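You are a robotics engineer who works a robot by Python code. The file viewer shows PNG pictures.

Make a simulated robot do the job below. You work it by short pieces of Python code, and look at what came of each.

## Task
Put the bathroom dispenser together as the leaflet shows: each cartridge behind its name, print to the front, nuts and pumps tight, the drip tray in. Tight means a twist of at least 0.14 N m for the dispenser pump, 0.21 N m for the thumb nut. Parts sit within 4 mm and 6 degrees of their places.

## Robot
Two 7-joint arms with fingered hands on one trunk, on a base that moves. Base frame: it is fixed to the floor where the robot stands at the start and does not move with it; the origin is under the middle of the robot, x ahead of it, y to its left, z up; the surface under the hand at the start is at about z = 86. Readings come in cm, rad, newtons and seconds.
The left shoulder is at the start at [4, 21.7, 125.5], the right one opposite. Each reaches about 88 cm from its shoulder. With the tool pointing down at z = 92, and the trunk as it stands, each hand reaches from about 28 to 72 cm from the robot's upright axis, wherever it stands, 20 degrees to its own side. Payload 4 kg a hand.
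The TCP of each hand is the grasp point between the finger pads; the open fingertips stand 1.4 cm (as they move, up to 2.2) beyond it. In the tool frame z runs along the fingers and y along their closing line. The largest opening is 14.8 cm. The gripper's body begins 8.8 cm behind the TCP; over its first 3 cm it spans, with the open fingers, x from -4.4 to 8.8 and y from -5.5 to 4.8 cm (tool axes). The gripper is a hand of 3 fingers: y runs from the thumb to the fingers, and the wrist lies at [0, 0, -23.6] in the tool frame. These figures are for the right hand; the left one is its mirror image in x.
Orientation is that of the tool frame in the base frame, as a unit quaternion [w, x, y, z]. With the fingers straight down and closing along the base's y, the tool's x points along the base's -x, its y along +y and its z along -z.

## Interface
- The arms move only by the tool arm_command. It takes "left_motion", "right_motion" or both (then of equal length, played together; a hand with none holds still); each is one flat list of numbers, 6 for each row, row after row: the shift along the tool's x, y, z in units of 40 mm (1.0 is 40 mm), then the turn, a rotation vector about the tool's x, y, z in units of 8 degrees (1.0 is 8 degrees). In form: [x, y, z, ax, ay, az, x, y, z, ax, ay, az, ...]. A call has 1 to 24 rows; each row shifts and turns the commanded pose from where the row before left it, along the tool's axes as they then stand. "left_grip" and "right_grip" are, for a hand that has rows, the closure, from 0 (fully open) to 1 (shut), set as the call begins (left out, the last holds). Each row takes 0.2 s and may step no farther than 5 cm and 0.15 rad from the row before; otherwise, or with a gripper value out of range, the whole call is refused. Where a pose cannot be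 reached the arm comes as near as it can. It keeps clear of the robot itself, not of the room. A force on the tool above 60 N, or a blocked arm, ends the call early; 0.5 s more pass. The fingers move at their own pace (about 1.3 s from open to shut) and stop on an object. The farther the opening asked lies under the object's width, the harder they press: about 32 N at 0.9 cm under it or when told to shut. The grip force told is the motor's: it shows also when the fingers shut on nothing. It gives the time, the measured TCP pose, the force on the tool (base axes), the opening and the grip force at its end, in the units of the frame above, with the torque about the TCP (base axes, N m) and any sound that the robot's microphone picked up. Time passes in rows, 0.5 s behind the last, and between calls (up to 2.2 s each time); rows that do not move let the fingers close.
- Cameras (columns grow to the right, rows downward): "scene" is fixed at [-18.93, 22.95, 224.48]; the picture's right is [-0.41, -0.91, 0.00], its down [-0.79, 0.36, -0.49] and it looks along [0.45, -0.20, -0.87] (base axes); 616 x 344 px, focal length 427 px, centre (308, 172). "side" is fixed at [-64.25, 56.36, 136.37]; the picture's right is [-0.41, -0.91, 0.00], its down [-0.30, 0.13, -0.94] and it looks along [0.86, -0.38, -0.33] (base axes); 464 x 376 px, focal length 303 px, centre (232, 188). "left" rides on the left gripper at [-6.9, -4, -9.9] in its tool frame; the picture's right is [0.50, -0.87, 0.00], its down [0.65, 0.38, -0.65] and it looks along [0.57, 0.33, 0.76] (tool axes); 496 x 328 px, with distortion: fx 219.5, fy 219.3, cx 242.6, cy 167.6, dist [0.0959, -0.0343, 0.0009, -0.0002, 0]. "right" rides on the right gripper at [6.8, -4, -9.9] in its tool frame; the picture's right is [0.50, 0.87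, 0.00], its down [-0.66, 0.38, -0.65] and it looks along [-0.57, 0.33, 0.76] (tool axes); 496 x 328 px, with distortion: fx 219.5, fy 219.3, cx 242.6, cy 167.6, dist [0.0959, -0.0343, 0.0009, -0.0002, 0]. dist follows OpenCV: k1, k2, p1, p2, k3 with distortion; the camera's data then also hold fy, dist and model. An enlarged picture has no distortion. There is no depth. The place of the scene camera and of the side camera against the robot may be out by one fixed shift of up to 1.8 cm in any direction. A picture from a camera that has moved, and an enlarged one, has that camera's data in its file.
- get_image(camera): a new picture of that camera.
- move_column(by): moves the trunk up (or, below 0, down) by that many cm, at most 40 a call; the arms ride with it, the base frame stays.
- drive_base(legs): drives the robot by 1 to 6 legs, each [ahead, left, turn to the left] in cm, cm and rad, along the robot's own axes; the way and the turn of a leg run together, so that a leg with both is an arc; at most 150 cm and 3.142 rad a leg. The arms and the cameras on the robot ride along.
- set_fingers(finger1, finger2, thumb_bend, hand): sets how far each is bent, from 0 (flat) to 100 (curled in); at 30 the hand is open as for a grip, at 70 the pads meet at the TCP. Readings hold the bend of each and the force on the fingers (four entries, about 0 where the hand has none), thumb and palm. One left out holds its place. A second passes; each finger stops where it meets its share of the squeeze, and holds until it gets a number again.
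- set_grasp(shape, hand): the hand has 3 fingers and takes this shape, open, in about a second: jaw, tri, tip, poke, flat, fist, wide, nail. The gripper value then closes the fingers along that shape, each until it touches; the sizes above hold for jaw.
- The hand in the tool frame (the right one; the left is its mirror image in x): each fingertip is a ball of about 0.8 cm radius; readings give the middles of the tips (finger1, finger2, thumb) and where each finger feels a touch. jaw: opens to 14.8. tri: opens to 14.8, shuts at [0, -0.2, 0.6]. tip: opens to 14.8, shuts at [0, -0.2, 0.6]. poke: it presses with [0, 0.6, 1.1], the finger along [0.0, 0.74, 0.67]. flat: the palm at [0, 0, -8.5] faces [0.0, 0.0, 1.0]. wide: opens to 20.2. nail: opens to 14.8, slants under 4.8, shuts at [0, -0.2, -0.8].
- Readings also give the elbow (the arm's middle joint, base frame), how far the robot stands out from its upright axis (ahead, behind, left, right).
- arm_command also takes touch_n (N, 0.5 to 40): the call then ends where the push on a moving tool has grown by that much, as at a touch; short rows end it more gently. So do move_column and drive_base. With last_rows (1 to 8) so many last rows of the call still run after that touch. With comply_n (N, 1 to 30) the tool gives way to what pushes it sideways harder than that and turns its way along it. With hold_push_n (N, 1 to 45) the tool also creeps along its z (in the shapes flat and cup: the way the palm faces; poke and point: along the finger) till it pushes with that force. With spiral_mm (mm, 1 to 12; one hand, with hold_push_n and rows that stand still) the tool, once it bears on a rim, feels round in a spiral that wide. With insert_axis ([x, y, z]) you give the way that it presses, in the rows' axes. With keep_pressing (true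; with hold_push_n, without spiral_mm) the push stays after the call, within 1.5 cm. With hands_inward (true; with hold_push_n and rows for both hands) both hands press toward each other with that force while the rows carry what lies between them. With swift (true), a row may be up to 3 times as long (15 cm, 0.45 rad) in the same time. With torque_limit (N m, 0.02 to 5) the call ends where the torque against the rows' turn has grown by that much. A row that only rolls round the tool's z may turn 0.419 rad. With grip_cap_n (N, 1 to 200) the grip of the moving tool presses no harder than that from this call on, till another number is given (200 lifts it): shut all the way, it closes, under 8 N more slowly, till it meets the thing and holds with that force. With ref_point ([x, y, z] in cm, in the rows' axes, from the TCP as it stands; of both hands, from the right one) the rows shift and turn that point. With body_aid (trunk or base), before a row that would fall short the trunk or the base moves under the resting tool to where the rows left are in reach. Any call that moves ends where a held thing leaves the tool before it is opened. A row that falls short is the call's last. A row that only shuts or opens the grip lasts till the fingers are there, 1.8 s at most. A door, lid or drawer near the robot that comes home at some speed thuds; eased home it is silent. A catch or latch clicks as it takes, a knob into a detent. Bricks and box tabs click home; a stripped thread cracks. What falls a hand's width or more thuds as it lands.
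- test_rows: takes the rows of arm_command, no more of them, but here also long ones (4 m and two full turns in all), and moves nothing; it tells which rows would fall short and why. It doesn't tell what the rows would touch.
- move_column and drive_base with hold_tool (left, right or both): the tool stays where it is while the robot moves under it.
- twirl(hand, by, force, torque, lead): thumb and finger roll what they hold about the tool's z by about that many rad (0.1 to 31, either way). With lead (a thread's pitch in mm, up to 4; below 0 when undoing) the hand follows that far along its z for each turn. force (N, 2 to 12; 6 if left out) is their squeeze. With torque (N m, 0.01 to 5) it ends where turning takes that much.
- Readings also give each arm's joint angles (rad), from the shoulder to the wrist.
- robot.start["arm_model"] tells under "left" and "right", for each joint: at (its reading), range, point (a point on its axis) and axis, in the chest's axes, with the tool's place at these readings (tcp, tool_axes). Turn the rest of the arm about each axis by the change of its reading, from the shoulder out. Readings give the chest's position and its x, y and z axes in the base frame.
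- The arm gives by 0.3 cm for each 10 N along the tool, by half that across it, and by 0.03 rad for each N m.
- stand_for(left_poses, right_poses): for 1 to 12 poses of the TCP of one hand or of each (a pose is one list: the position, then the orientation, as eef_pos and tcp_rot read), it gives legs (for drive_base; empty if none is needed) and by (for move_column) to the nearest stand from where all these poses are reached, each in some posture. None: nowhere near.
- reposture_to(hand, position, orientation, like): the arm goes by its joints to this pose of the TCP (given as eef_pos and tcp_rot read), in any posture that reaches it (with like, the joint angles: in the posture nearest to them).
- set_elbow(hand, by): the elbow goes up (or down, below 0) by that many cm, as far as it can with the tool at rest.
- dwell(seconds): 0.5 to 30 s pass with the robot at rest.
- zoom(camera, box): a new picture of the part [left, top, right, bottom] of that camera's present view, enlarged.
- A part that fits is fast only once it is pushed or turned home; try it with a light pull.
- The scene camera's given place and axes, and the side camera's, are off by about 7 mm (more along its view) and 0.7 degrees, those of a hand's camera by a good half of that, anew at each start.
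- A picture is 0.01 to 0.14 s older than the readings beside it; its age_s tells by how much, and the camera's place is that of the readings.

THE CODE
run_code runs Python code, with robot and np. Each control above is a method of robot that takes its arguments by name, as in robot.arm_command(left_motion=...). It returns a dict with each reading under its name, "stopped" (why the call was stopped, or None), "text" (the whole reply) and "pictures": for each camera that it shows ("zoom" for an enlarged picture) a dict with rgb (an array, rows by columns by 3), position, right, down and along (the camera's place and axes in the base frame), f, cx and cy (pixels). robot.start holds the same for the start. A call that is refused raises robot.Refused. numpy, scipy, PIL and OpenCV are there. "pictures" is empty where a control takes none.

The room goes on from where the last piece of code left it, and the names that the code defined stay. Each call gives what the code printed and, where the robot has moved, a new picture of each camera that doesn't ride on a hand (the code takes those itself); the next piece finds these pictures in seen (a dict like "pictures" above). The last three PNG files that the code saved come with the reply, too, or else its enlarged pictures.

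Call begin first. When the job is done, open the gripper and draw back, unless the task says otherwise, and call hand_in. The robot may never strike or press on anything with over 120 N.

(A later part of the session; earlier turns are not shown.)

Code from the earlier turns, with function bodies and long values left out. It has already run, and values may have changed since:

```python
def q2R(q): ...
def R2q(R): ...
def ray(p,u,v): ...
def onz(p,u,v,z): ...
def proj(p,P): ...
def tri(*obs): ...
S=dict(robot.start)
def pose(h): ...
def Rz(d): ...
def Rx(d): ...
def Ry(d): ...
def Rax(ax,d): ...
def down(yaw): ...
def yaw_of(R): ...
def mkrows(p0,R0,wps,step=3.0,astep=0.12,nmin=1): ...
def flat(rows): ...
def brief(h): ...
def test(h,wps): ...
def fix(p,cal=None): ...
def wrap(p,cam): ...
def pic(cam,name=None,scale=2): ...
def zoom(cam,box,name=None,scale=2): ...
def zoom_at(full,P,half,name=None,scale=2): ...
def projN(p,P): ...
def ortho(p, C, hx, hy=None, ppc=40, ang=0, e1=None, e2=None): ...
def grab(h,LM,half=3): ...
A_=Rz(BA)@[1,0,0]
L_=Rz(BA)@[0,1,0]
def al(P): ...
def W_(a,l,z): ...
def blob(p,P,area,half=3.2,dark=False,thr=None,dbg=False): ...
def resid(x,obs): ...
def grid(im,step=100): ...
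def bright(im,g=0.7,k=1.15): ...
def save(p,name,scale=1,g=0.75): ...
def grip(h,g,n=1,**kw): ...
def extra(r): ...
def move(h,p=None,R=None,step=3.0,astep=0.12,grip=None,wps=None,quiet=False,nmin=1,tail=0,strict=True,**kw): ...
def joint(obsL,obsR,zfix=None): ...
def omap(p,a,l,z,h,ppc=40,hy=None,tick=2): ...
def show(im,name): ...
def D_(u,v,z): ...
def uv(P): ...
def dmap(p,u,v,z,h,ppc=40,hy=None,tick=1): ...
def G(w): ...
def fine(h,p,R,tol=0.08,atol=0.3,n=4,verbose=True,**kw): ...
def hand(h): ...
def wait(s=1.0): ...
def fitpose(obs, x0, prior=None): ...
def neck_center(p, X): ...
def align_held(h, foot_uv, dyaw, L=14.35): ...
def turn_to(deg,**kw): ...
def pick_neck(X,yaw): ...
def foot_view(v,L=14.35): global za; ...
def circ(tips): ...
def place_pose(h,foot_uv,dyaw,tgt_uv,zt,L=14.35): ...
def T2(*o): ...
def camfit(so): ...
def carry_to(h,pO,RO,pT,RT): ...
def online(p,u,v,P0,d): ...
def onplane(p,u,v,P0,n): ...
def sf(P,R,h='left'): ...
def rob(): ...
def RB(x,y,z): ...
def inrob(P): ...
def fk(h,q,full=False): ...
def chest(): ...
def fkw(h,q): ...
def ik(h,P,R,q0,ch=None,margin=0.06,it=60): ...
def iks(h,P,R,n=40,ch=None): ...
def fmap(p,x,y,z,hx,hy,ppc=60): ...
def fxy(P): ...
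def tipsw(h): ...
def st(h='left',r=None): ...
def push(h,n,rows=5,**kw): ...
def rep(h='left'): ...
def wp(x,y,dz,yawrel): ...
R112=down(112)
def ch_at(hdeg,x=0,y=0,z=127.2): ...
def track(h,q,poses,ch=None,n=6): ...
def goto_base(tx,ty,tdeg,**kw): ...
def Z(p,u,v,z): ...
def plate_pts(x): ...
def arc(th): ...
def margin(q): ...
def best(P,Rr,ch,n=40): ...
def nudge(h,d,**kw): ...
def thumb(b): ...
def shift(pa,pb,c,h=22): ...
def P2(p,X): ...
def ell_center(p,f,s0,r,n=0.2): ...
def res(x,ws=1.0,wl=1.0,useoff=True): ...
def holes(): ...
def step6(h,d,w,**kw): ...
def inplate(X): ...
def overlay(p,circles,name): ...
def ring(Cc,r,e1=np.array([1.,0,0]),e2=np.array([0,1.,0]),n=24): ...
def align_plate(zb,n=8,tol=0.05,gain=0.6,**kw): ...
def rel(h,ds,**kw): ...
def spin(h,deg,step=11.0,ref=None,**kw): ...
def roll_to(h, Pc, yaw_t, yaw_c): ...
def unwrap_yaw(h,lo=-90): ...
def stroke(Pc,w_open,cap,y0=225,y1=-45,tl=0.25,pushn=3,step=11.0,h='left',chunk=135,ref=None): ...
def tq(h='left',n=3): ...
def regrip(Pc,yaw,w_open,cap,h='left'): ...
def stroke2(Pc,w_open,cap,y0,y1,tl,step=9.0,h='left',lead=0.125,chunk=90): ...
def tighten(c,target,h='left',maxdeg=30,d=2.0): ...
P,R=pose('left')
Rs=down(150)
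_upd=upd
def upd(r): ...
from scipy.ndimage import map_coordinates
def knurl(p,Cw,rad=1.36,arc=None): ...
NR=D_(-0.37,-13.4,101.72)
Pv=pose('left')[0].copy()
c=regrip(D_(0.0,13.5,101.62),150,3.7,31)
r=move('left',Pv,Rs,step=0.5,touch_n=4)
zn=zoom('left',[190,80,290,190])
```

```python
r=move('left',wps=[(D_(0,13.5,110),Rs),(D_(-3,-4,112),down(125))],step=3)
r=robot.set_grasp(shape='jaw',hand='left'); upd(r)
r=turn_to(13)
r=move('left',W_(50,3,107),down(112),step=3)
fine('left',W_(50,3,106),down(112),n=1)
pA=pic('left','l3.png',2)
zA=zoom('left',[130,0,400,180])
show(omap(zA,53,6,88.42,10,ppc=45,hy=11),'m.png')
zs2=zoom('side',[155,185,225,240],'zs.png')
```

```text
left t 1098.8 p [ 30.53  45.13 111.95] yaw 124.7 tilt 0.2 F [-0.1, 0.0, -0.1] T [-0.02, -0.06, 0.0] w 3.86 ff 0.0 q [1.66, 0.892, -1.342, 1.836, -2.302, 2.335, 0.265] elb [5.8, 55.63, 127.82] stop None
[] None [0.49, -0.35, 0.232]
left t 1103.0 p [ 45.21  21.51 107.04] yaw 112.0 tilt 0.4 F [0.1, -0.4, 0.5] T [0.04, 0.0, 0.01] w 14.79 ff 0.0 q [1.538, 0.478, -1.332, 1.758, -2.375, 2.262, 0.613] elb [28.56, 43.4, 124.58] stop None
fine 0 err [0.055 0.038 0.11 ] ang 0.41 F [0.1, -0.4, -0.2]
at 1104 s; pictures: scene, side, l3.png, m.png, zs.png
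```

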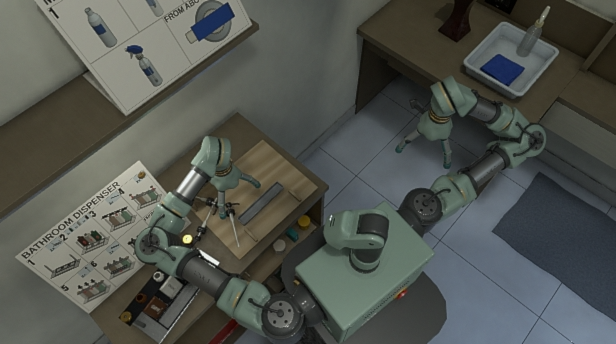

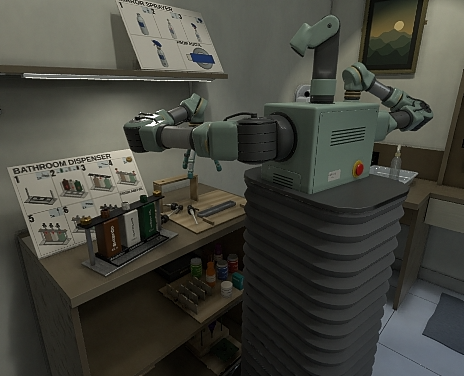

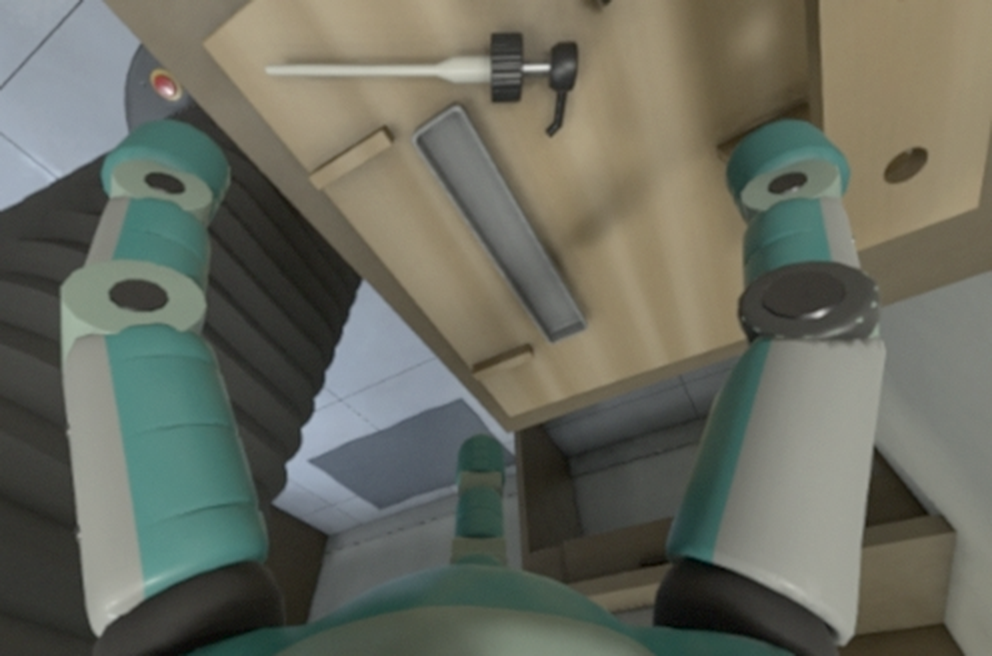

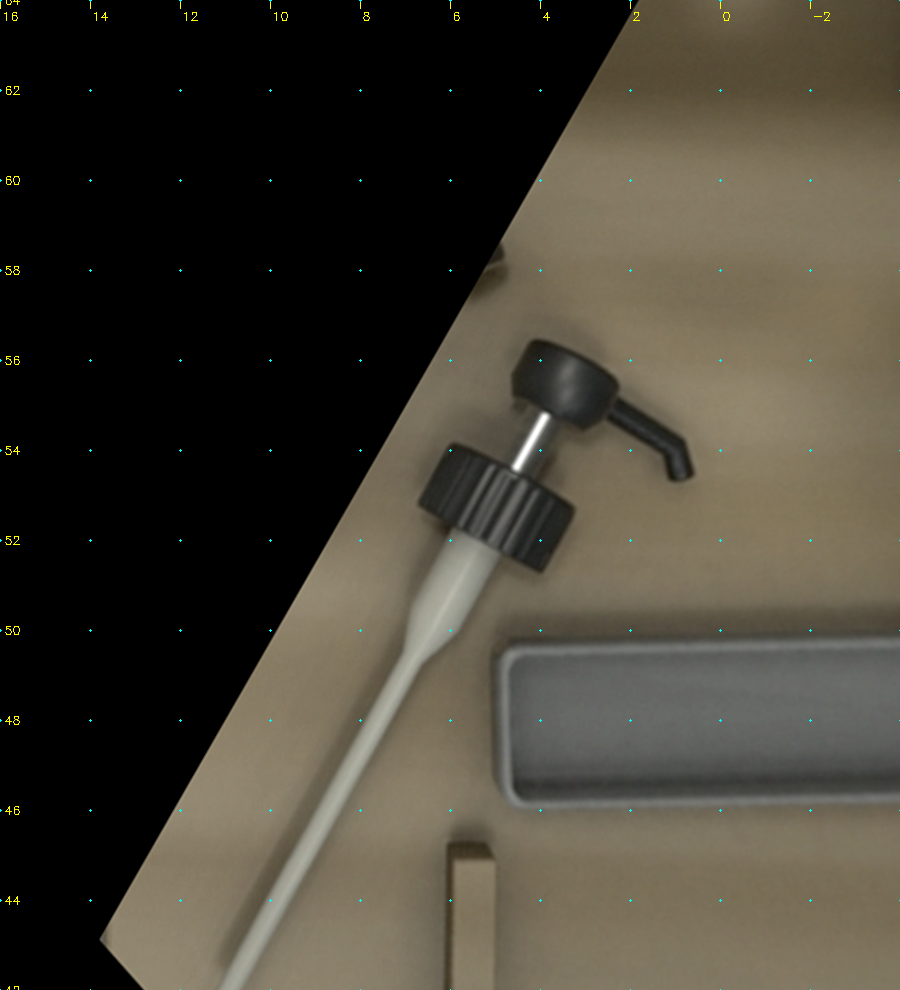

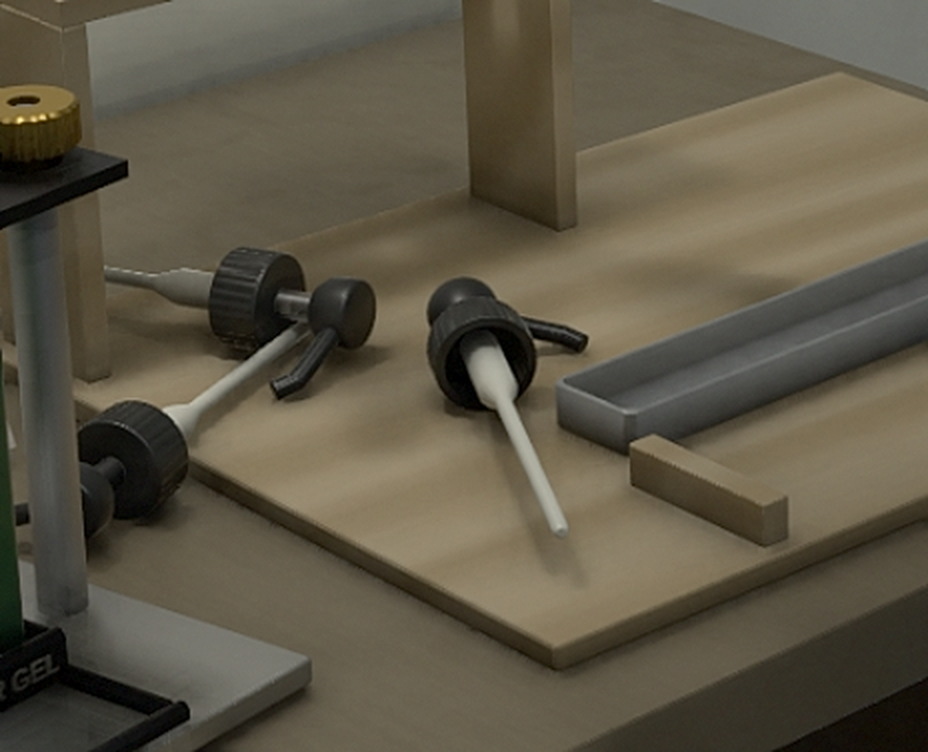

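```python
Pth=W_(48.25-8.2,-12.3,88.8)
t=test('left',[(Pth+[0,0,5],R112),(Pth,R112),(Pth-L_*4.5,R112)])['text']; print(t)
if not t.startswith('every'):
    turn_to(3); t=test('left',[(Pth+[0,0,5],R112),(Pth,R112),(Pth-L_*4.5,R112)])['text']; print(t); assert t.startswith('every')
r=move('left',wps=[(W_(42,-9,101),R112),(Pth+[0,0,3.5],R112)],step=3)
fine('left',Pth+[0,0,3],R112,n=2)
p3=pic('left','l3.png',2)
show(omap(p3,47,-13,88.35,8,ppc=45,hy=6),'m.png')
print(np.round(al(tipsw('left')[2]),2))
```

```text
every row is in reach
left fingertips at the last pose, as now bent (base frame): [[36.9, 4.5, 88.1], [42.3, -8.7, 88.1], [51.0, 2.5, 88.1]]
left t 1107.0 p [41.71  3.71 92.07] yaw 112.0 tilt 0.1 F [0.2, 0.2, 0.4] T [0.01, -0.02, 0.0] w 14.79 ff 0.0 q [1.274, 0.096, -1.51, 1.726, -2.531, 2.018, 1.087] elb [32.79, 30.19, 114.78] stop None
fine 1 err [-0.051  0.121  0.31 ] ang 0.12 F [0.4, -0.3, 0.3]
[ 48.27 -12.23  91.49]
at 1108 s; pictures: scene, side, l3.png, m.png
```

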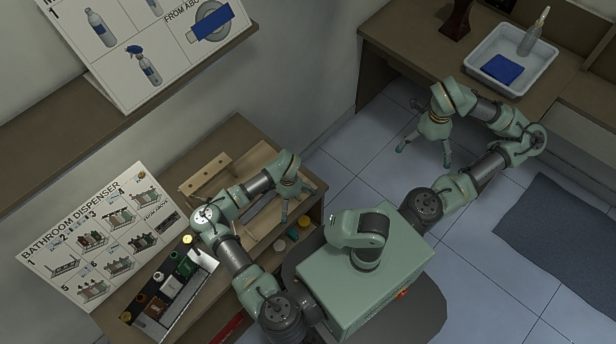

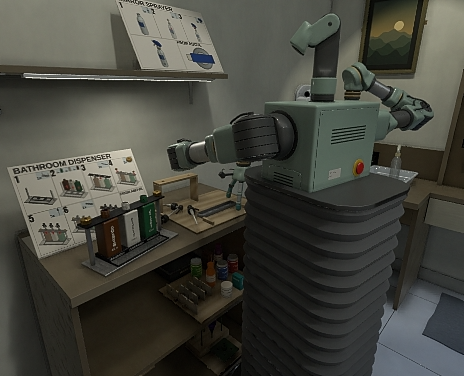

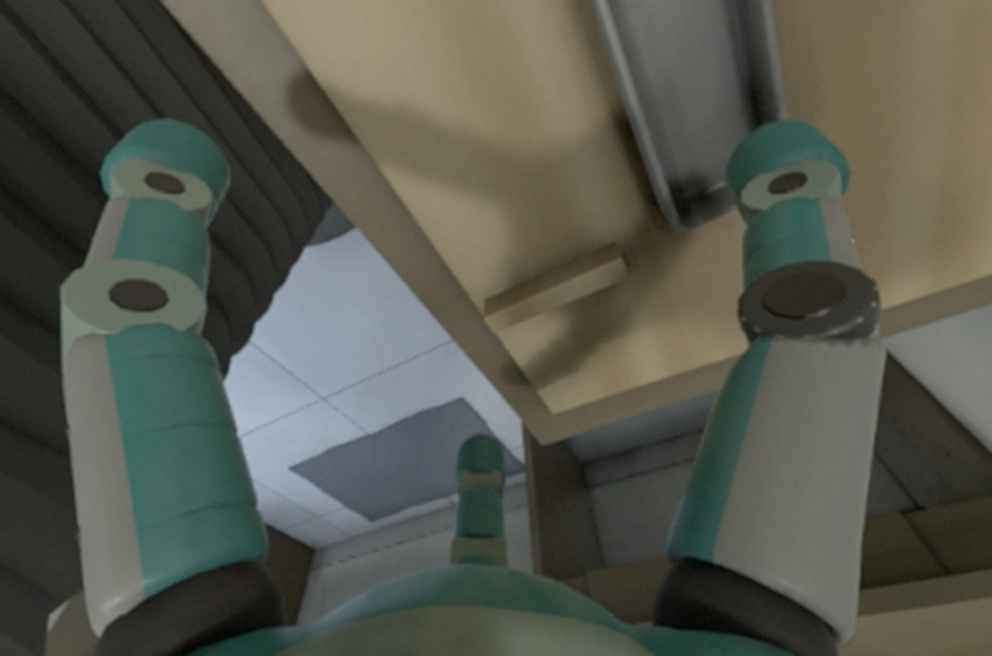

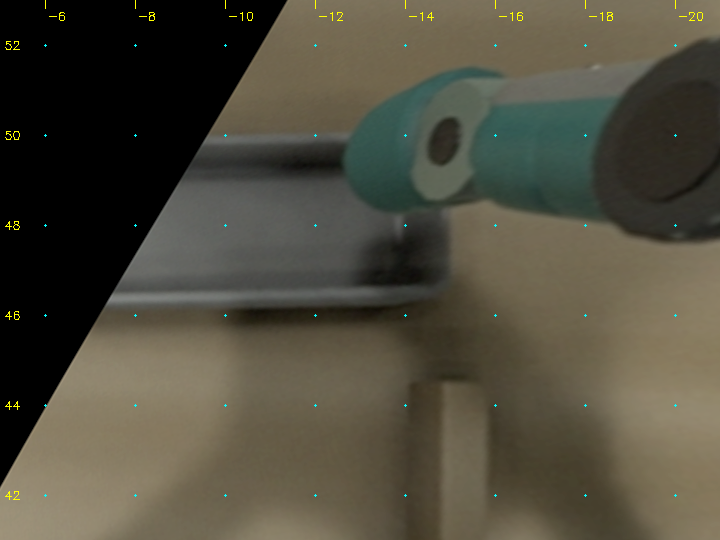

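```python
r=move('left',Pth,R112,step=0.4,touch_n=2.5,strict=False); assert r['stopped'] is None
r=move('left',Pth-L_*4.8,R112,step=0.3,touch_n=3,strict=False)
P,R=pose('left')
r=move('left',wps=[(P+L_*0.8,R112),(P+L_*0.8+[0,0,5],R112)],step=0.8)
CA=W_(52.72,4.97,88.42); yawA=83.2; RA=down(yawA); ay=RA[:,1]
r=move('left',wps=[(W_(46,-3,101),down(100)),(CA-A_*3+[0,0,9],RA)],step=2.5)
r=robot.arm_command(left_motion=[0.0]*6,left_grip=G(5.0),grip_cap_n=30); upd(r)
r=robot.set_fingers(finger1=62,finger2=62,thumb_bend=43,hand='left'); upd(r); wait(0.5)
print(S['left_fingertips'],S['left_bend'])
Ph=CA+ay*(0.195+0.55); Ph[2]=94.5
r=move('left',Ph,RA,step=1,touch_n=3)
full=pic('left','l3.png',2)
zA=zoom('left',[130,20,370,200])
show(omap(zA,53,5,88.42,5,ppc=80,hy=5,tick=1),'m.png')
zs2=zoom('side',[150,160,230,235],'zs.png')
```

```text
left t 1110.5 p [41.73  3.56 88.73] yaw 112.0 tilt 0.1 F [-0.2, -1.7, 0.0] T [-0.02, -0.02, 0.01] w 14.79 ff 0.1 q [1.239, 0.096, -1.564, 1.688, -2.529, 1.929, 1.115] elb [32.51, 30.42, 113.05] stop None
left t 1114.3 p [43.67 -0.79 88.76] yaw 112.0 tilt 0.5 F [-0.2, 0.1, -0.5] T [0.02, 0.04, 0.0] w 14.79 ff 0.0 q [1.246, -0.038, -1.569, 1.525, -2.522, 1.913, 1.098] elb [33.73, 25.62, 113.28] stop None
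left t 1116.5 p [43.33 -0.08 93.74] yaw 112.2 tilt 0.2 F [-0.2, 0.2, 0.0] T [-0.01, 0.01, 0.02] w 14.79 ff 0.0 q [1.337, -0.009, -1.527, 1.607, -2.459, 1.981, 1.103] elb [34.6, 26.87, 116.64] stop None
left t 1119.2 p [44.3  23.22 97.46] yaw 82.9 tilt 0.3 F [0.4, -0.3, 0.7] T [-0.04, 0.01, 0.02] w 14.79 ff 0.0 q [1.503, 0.552, -1.595, 1.805, -2.224, 1.843, 0.314] elb [26.91, 45.46, 122.6] stop None
[[-2.01, 1.16, 0.65], [1.98, 1.05, 0.6], [0.04, -5.85, 0.67]] [62.0, 62.0, 44.0]
left t 1125.1 p [46.29 24.47 94.48] yaw 83.4 tilt 0.4 F [-0.7, -0.1, -1.0] T [0.01, 0.03, 0.0] w 5.71 ff 0.1 q [1.459, 0.534, -1.62, 1.698, -2.243, 1.789, 0.265] elb [27.21, 44.69, 121.25] stop None
at 1125 s; pictures: scene, side, l3.png, m.png, zs.png
```

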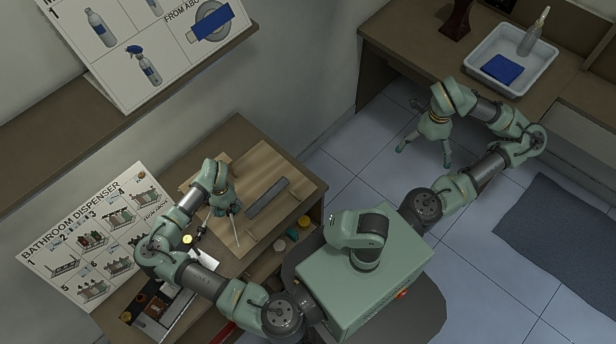

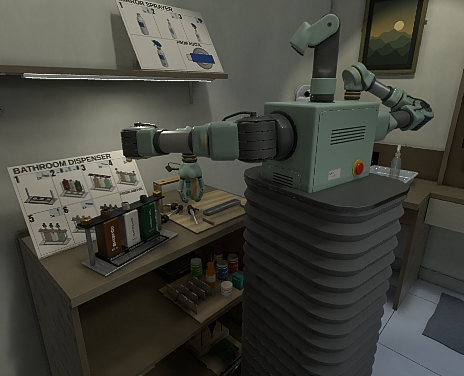

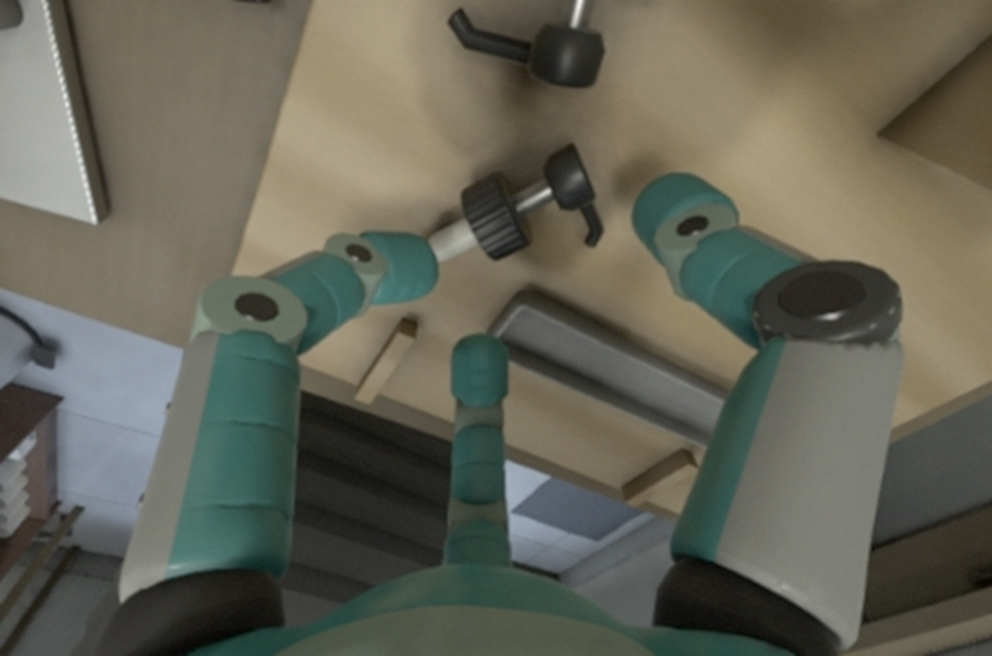

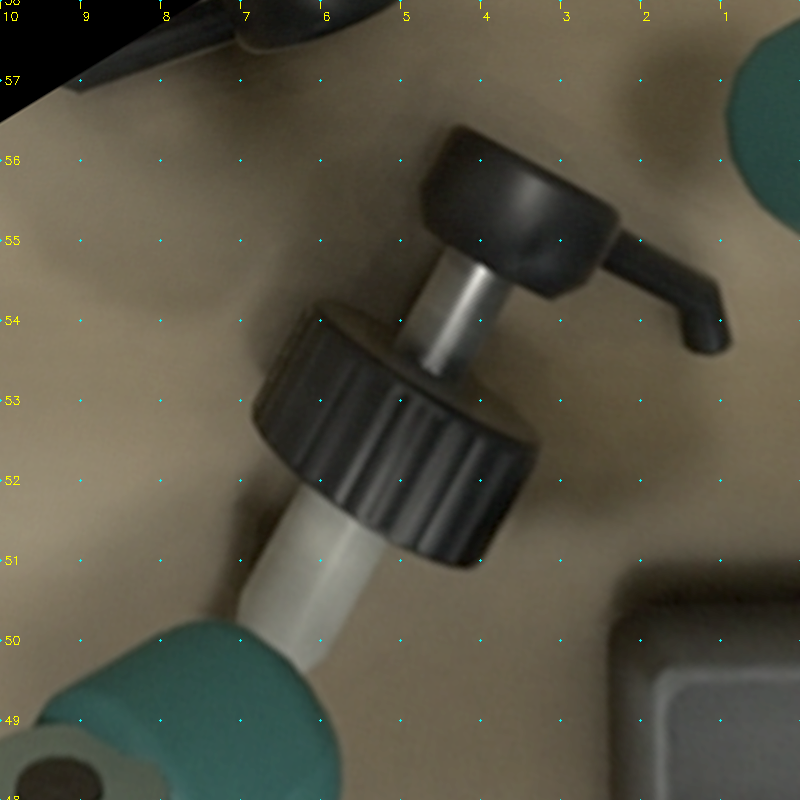

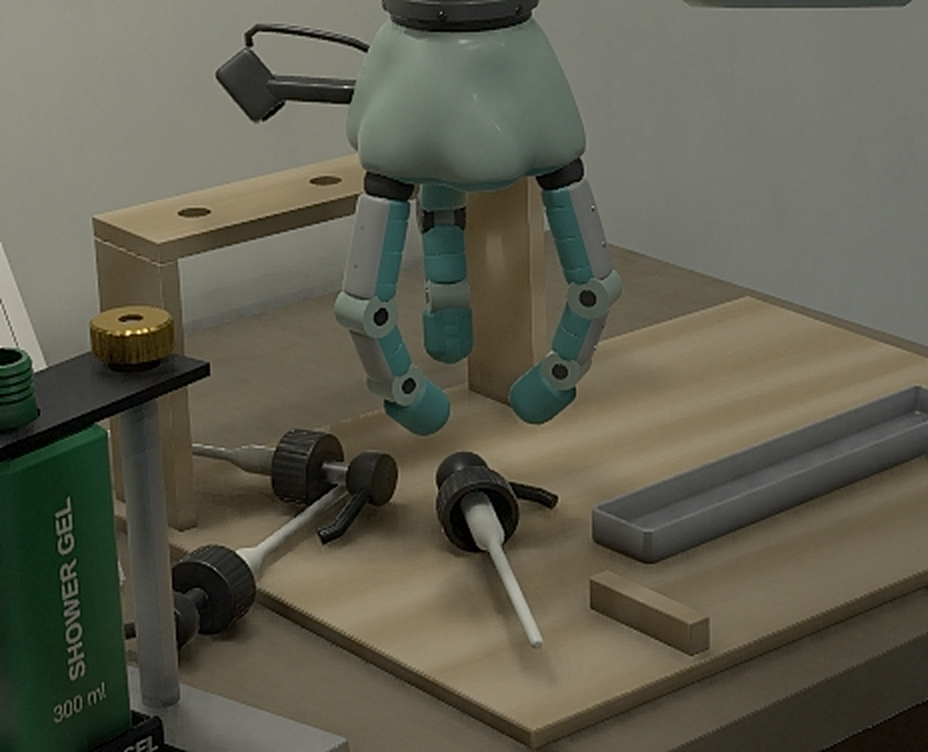

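```python
CA=W_(52.67,5.02,88.42)
Pd=CA+ay*(0.12+0.55); Pd[2]=89.05
r=move('left',Pd+[0,0,2.5],RA,step=0.6,touch_n=2.5,strict=False); assert r['stopped'] is None
fine('left',Pd+[0,0,2.5],RA,n=2)
r=move('left',Pd,RA,step=0.25,touch_n=2.0,strict=False); assert r['stopped'] is None
wait(0.5); rep(); print([np.round(al(t),2) for t in tipsw('left')])
zA=zoom('left',[150,70,370,230],'zA.png')
zs2=zoom('side',[150,170,230,240],'zs.png')
```

```text
left t 1126.9 p [46.29 24.54 91.65] yaw 82.9 tilt 0.1 F [0.3, 0.4, -0.2] T [0.03, 0.03, 0.01] w 5.71 ff 0.1 q [1.403, 0.529, -1.628, 1.676, -2.265, 1.737, 0.269] elb [26.81, 44.66, 119.16] stop None
fine 1 err [-0.019 -0.174 -0.12 ] ang 0.48 F [-0.7, 0.3, 0.4]
left t 1130.4 p [46.28 24.43 88.93] yaw 83.5 tilt 0.3 F [-0.3, 0.0, 0.4] T [-0.02, 0.02, -0.02] w 5.71 ff 0.1 q [1.342, 0.52, -1.616, 1.646, -2.309, 1.719, 0.274] elb [26.81, 44.13, 117.32] stop None
t 1130.9 P [46.29, 24.42, 88.92] F [0.24, -0.17, 0.21] T [-0.03, -0.01, -0.01] w 5.71 ff [0.1, 0.1, 0.0, 0.1, 0.0, 0.0] tips [[-2.01, 1.16, 0.65], [1.98, 1.05, 0.6], [0.04, -5.85, 0.67]] touch [[-1.49, 0.55, 0.49], [1.05, 0.42, 0.54], [0.05, -1.36, 0.42]]
[array([52.  ,  7.62, 88.28]), array([50.2 ,  4.06, 88.33]), array([57.19,  2.49, 88.22])]
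at 1131 s; pictures: scene, side, zA.png, zs.png
```

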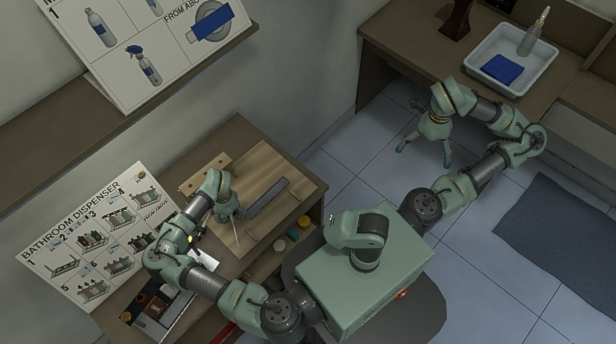

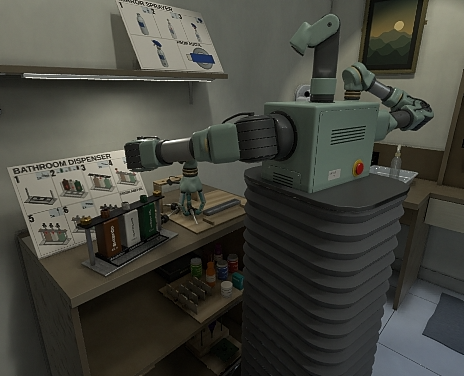

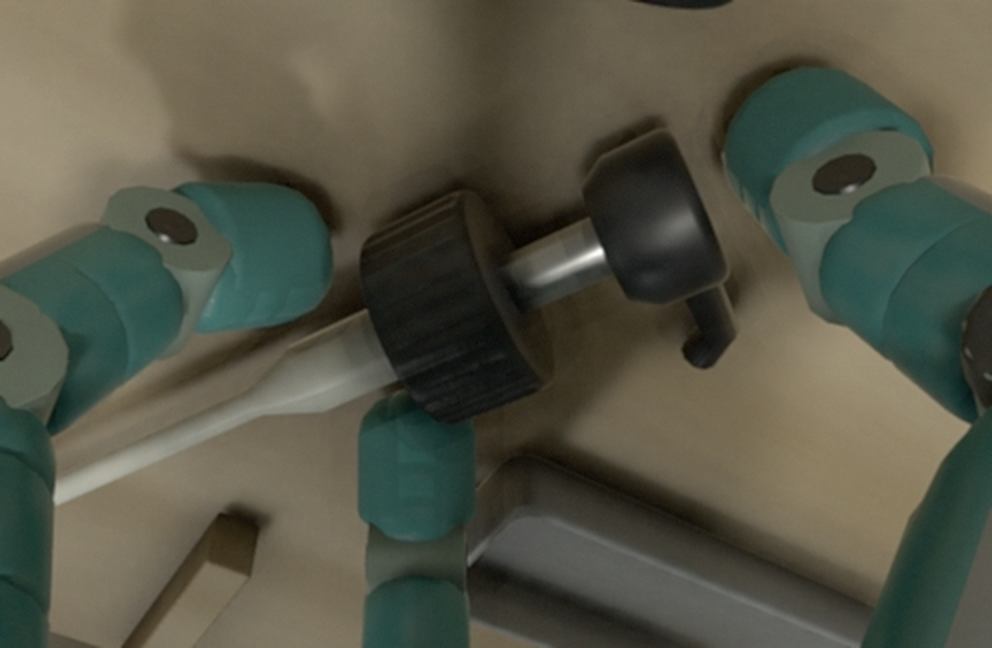

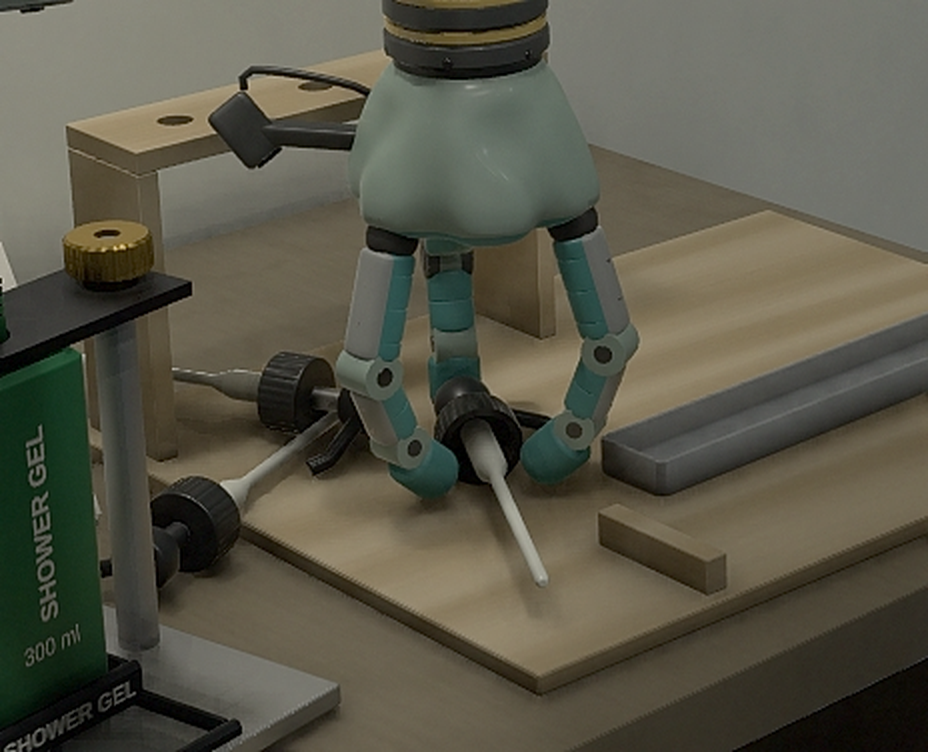

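```python
r=rel('left',[-ay*0.12+[0,0,0.04]]*3+[np.zeros(3)],touch_n=2.5)
print([np.round(al(t),2) for t in tipsw('left')])
for b in (46,48,49.5,51,52.5,54):
    thumb(b)
    if S['left_finger forces'][4]>5.5: break
zA=zoom('left',[150,70,370,230],'zA.png')
zs2=zoom('side',[150,170,230,240],'zs.png')
```

```text
rel None None
[array([52.35,  7.54, 88.45]), array([50.56,  3.98, 88.5 ]), array([57.55,  2.41, 88.39])]
46 bend [62.0, 62.0, 46.0] ff [0.0, 0.0, 0.0, 0.1, 0.0, 0.1] tips [[-2.01, 1.16, 0.65], [1.98, 1.05, 0.6], [-0.01, -5.29, 0.6]] touch None F [-0.3, 1.4, 0.2] z 89.09
48 bend [62.0, 62.0, 48.0] ff [0.0, 0.0, 0.1, 0.0, 0.2, 0.0] tips [[-2.01, 1.16, 0.65], [1.98, 1.05, 0.6], [-0.01, -4.91, 0.61]] touch None F [-0.9, -0.3, -0.3] z 89.09
49.5 bend [62.0, 62.0, 50.0] ff [0.5, 1.1, 0.1, 0.1, 1.5, 0.0] tips [[-1.94, 1.13, 0.66], [1.98, 1.15, 0.52], [-0.02, -4.68, 0.68]] touch [[-1.51, 0.46, 0.49], [1.62, 0.49, 0.57], [0.04, -4.04, 0.66]] F [-0.5, 0.7, 0.0] z 89.08
51 bend [62.0, 60.0, 51.0] ff [1.4, 5.2, 0.0, 0.0, 5.7, 0.0] tips [[-2.13, 1.13, 0.54], [2.2, 1.4, 0.63], [0.02, -4.0, 0.49]] touch [[-1.4, 0.99, 0.54], [1.69, 1.09, 0.75], [0.0, -3.47, 0.48]] F [0.0, 0.7, -0.6] z 89.09
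at 1136 s; pictures: scene, side, zA.png, zs.png
```

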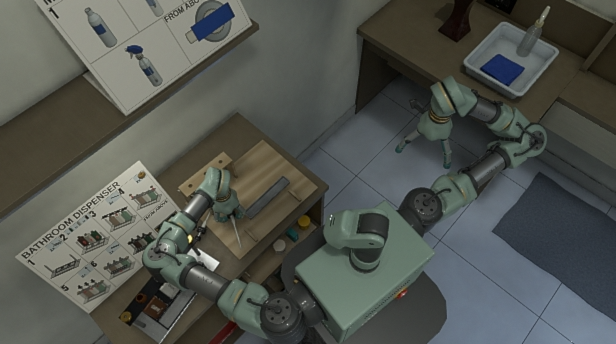

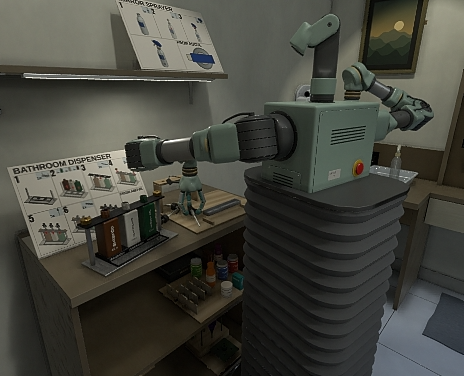

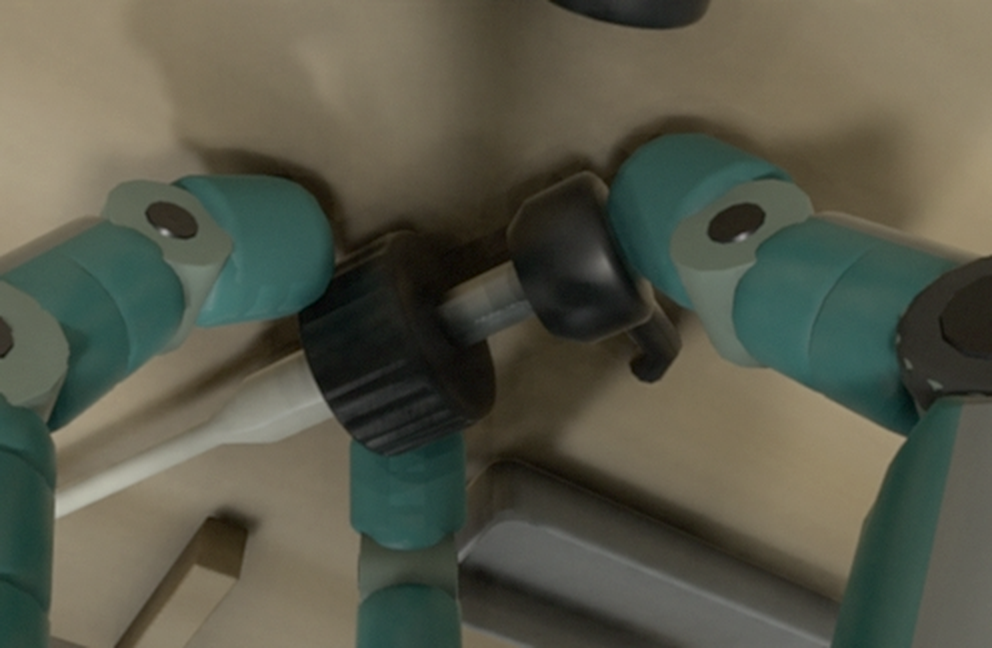

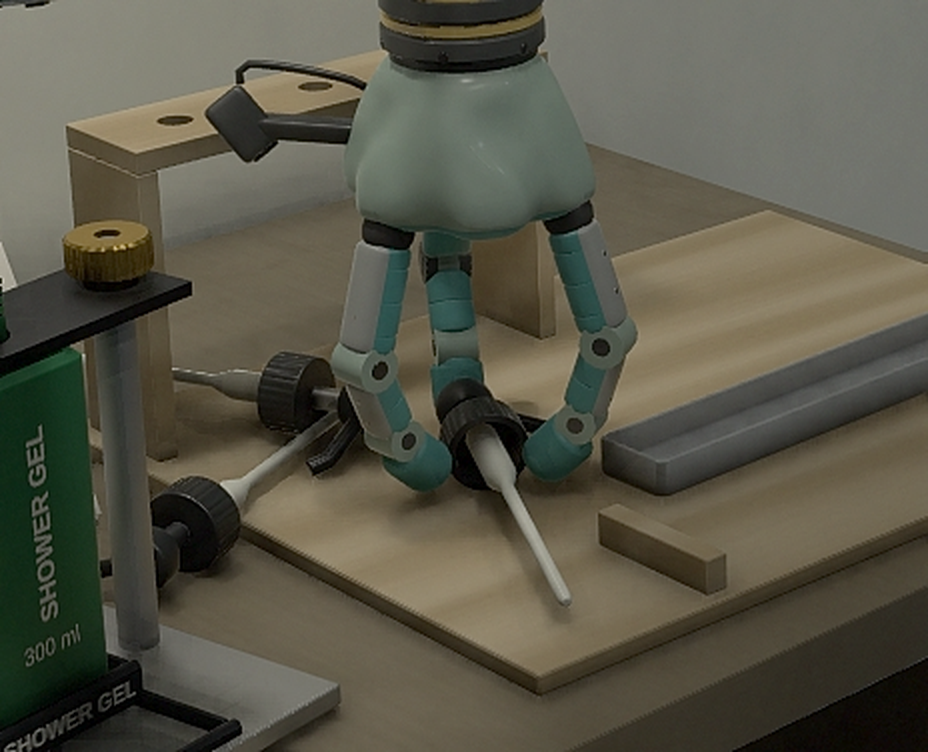

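```python
r=robot.set_fingers(thumb_bend=46,hand='left'); upd(r)
r=robot.set_fingers(finger1=59,finger2=59,thumb_bend=40,hand='left'); upd(r)
print(S['left_fingertips'],S['left_finger forces'])
r=rel('left',[ay*0.3]*4+[np.zeros(3)],touch_n=2.5)
zA=zoom('left',[150,70,370,230],'zA0.png')
show(omap(zA,52,5.5,88.42,5,ppc=80,hy=5,tick=1),'m.png')
print([np.round(al(t),2) for t in tipsw('left')])
```

```text
[[-2.46, 1.44, 0.67], [2.43, 1.38, 0.62], [-0.07, -6.43, 0.66]] [0.0, 0.1, 0.0, 0.0, 0.0, 0.0]
rel None None
[array([51.27,  8.65, 88.38]), array([49.  ,  4.31, 88.43]), array([57.06,  2.81, 88.34])]
at 1140 s; pictures: scene, side, zA0.png, m.png
```

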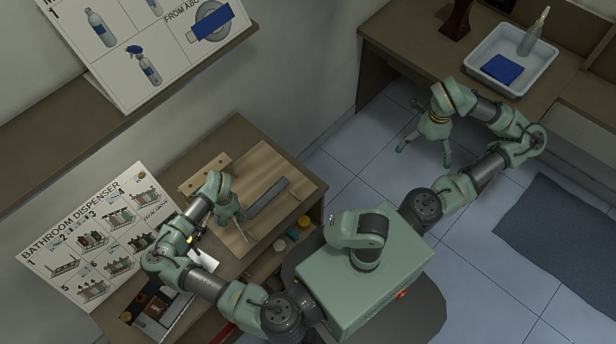

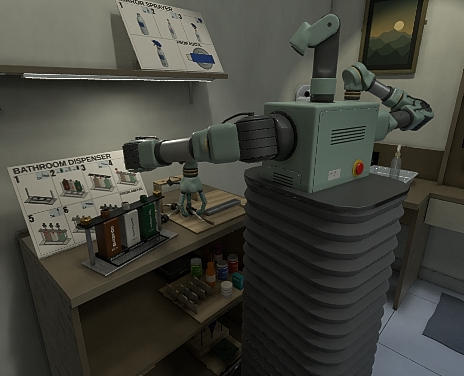

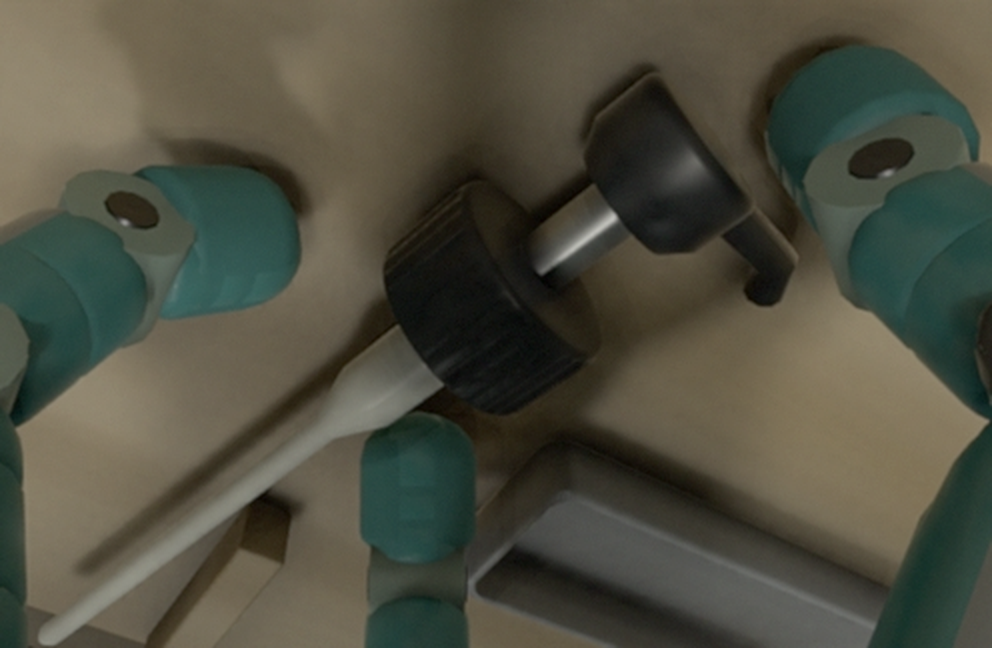

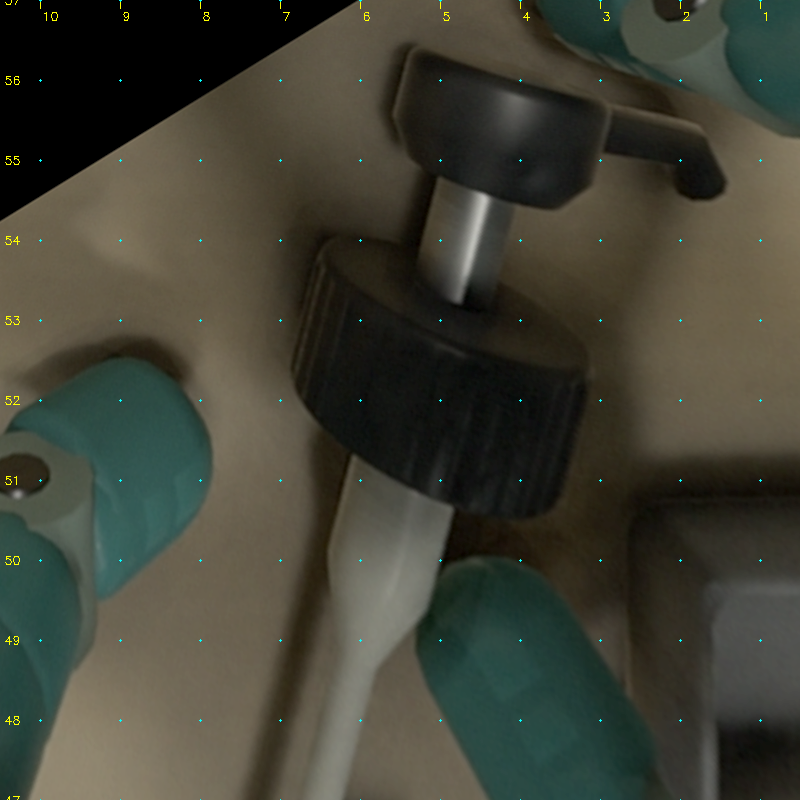

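```python
CA=W_(52.3,5.02,88.42); yawA=97.5; RA=down(yawA); ay=RA[:,1]
Pd=CA+ay*(0.68+0.5); Pd[2]=89.08
r=move('left',Pd,RA,step=0.25,astep=0.03,touch_n=2.5,strict=False); assert r['stopped'] is None
fine('left',Pd,RA,n=3)
r=robot.set_fingers(finger1=62,finger2=62,hand='left'); upd(r)
r=robot.set_fingers(finger1=64.5,finger2=64.5,thumb_bend=42,hand='left'); upd(r)
print(S['left_fingertips'],S['left_finger forces'])
zA=zoom('left',[150,70,370,230],'zA0.png')
show(omap(zA,52,5.5,88.42,5,ppc=80,hy=5,tick=1),'m.png')
print([np.round(al(t),2) for t in tipsw('left')])
```

```text
left t 1141.8 p [45.4  24.17 89.15] yaw 96.7 tilt 0.3 F [0.1, 0.1, -0.2] T [0.01, -0.01, 0.0] w 6.65 ff 0.1 q [1.312, 0.534, -1.578, 1.696, -2.356, 1.754, 0.518] elb [26.53, 44.65, 116.72] stop None
fine 2 err [0.099 0.038 0.1  ] ang 0.38 F [0.1, 0.0, 0.5]
[[-1.71, 0.91, 0.58], [1.71, 0.96, 0.56], [-0.03, -6.06, 0.54]] [0.1, 0.0, 0.0, 0.0, 0.1, 0.0]
[array([50.79,  7.2 , 88.59]), array([49.91,  3.89, 88.61]), array([57.14,  3.87, 88.64])]
at 1145 s; pictures: scene, side, zA0.png, m.png
```

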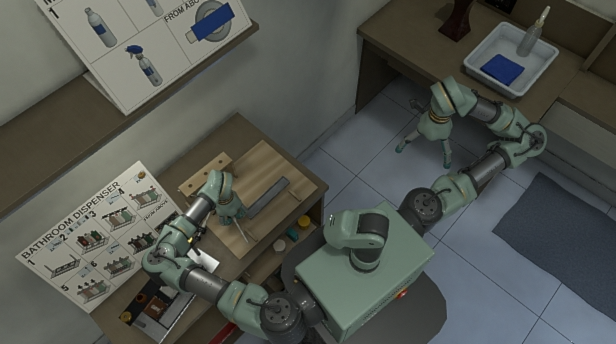

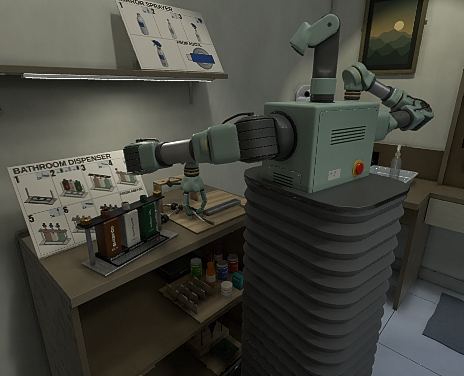

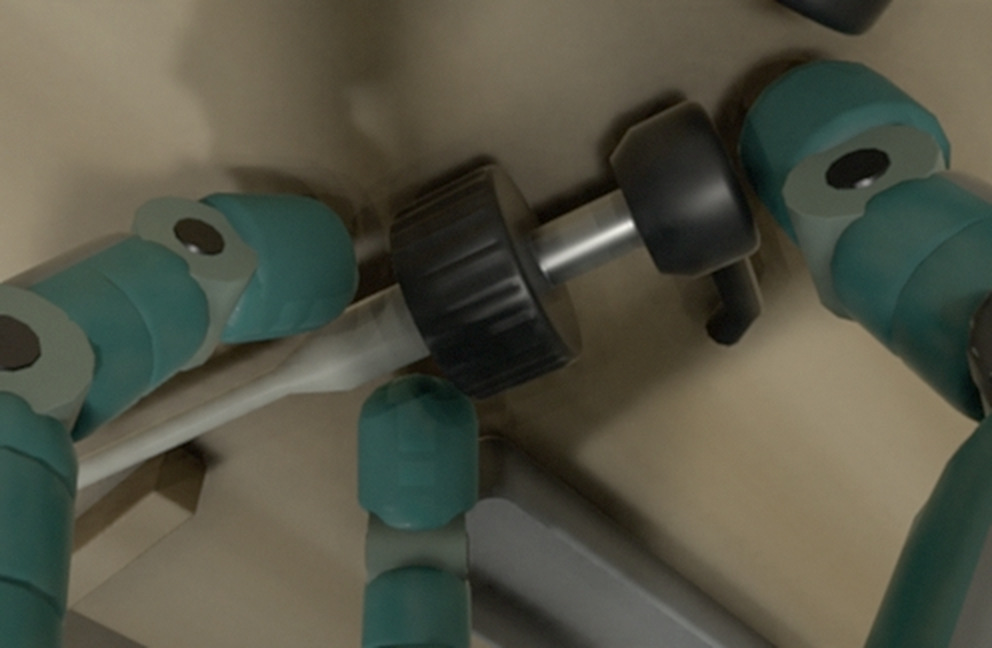

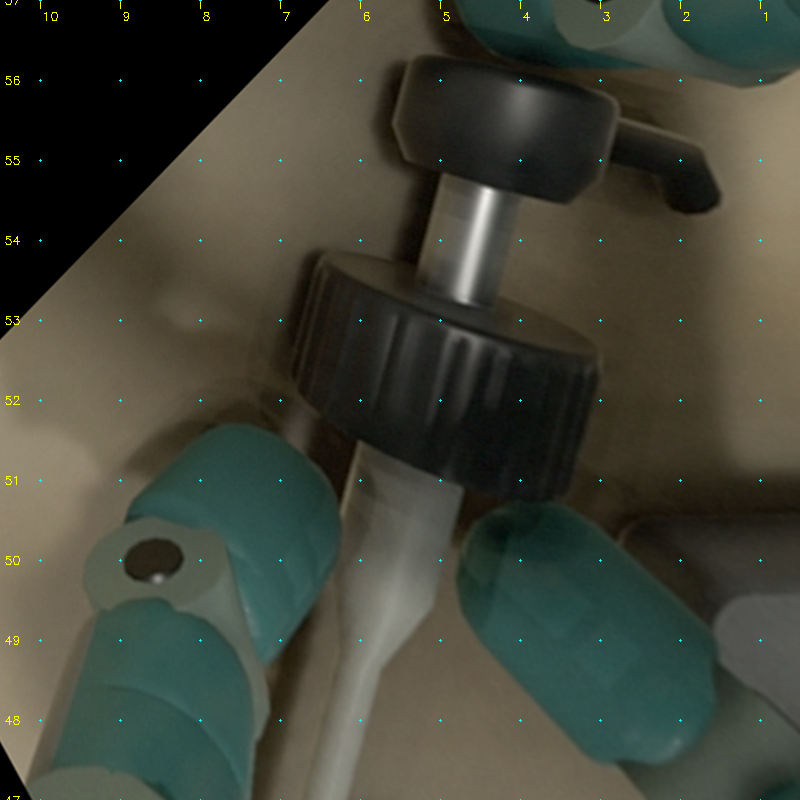

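```python
r=robot.set_fingers(finger1=65.5,finger2=65.5,hand='left'); upd(r); print(S['left_fingertips'],S['left_finger forces'])
r=rel('left',[-ay*0.12+[0,0,-0.04]]*3+[np.zeros(3)],touch_n=2.5)
print([np.round(al(t),2) for t in tipsw('left')])
for b in (44.5,46,47.5,49,50,51,52):
    thumb(b)
    if S['left_finger forces'][4]>6.0: break
zA=zoom('left',[150,70,370,230],'zA.png')
zs2=zoom('side',[150,170,230,240],'zs.png')
```

```text
[[-1.5, 0.78, 0.62], [1.47, 0.95, 0.55], [-0.03, -6.06, 0.54]] [0.1, 0.1, 0.0, 0.1, 0.0, 0.1]
rel None None
[array([51.13,  6.79, 88.45]), array([50.24,  3.95, 88.52]), array([57.4 ,  3.7 , 88.54])]
44.5 bend [65.0, 65.0, 45.0] ff [0.0, 0.0, 0.0, 0.0, 0.1, 0.0] tips [[-1.5, 0.78, 0.62], [1.47, 0.95, 0.55], [-0.06, -5.69, 0.6]] touch None F [0.0, 0.0, 0.2] z 89.09
46 bend [65.0, 65.0, 46.0] ff [0.1, 0.1, 0.0, 0.0, 0.3, 0.0] tips [[-1.5, 0.78, 0.62], [1.47, 0.95, 0.55], [-0.05, -5.31, 0.59]] touch None F [0.5, -0.4, 0.3] z 89.09
47.5 bend [65.0, 65.0, 48.0] ff [1.3, 1.7, 0.0, 0.0, 2.2, 0.0] tips [[-1.55, 0.74, 0.61], [1.55, 0.75, 0.56], [0.05, -5.21, 0.73]] touch [[-1.5, 0.02, 0.66], [1.35, 0.07, 0.72], [0.06, -4.43, 0.69]] F [-0.8, 0.1, 1.0] z 89.12
49 bend [64.0, 64.0, 48.0] ff [4.8, 3.6, 0.1, 0.0, 7.8, 0.1] tips [[-1.56, 0.96, 0.56], [1.6, 0.99, 0.61], [-0.04, -4.7, 0.49]] touch [[-1.5, 0.44, 0.64], [1.34, 0.52, 0.61], [0.03, -4.25, 0.56]] F [0.5, 0.4, -0.4] z 89.09
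at 1151 s; pictures: scene, side, zA.png, zs.png
```

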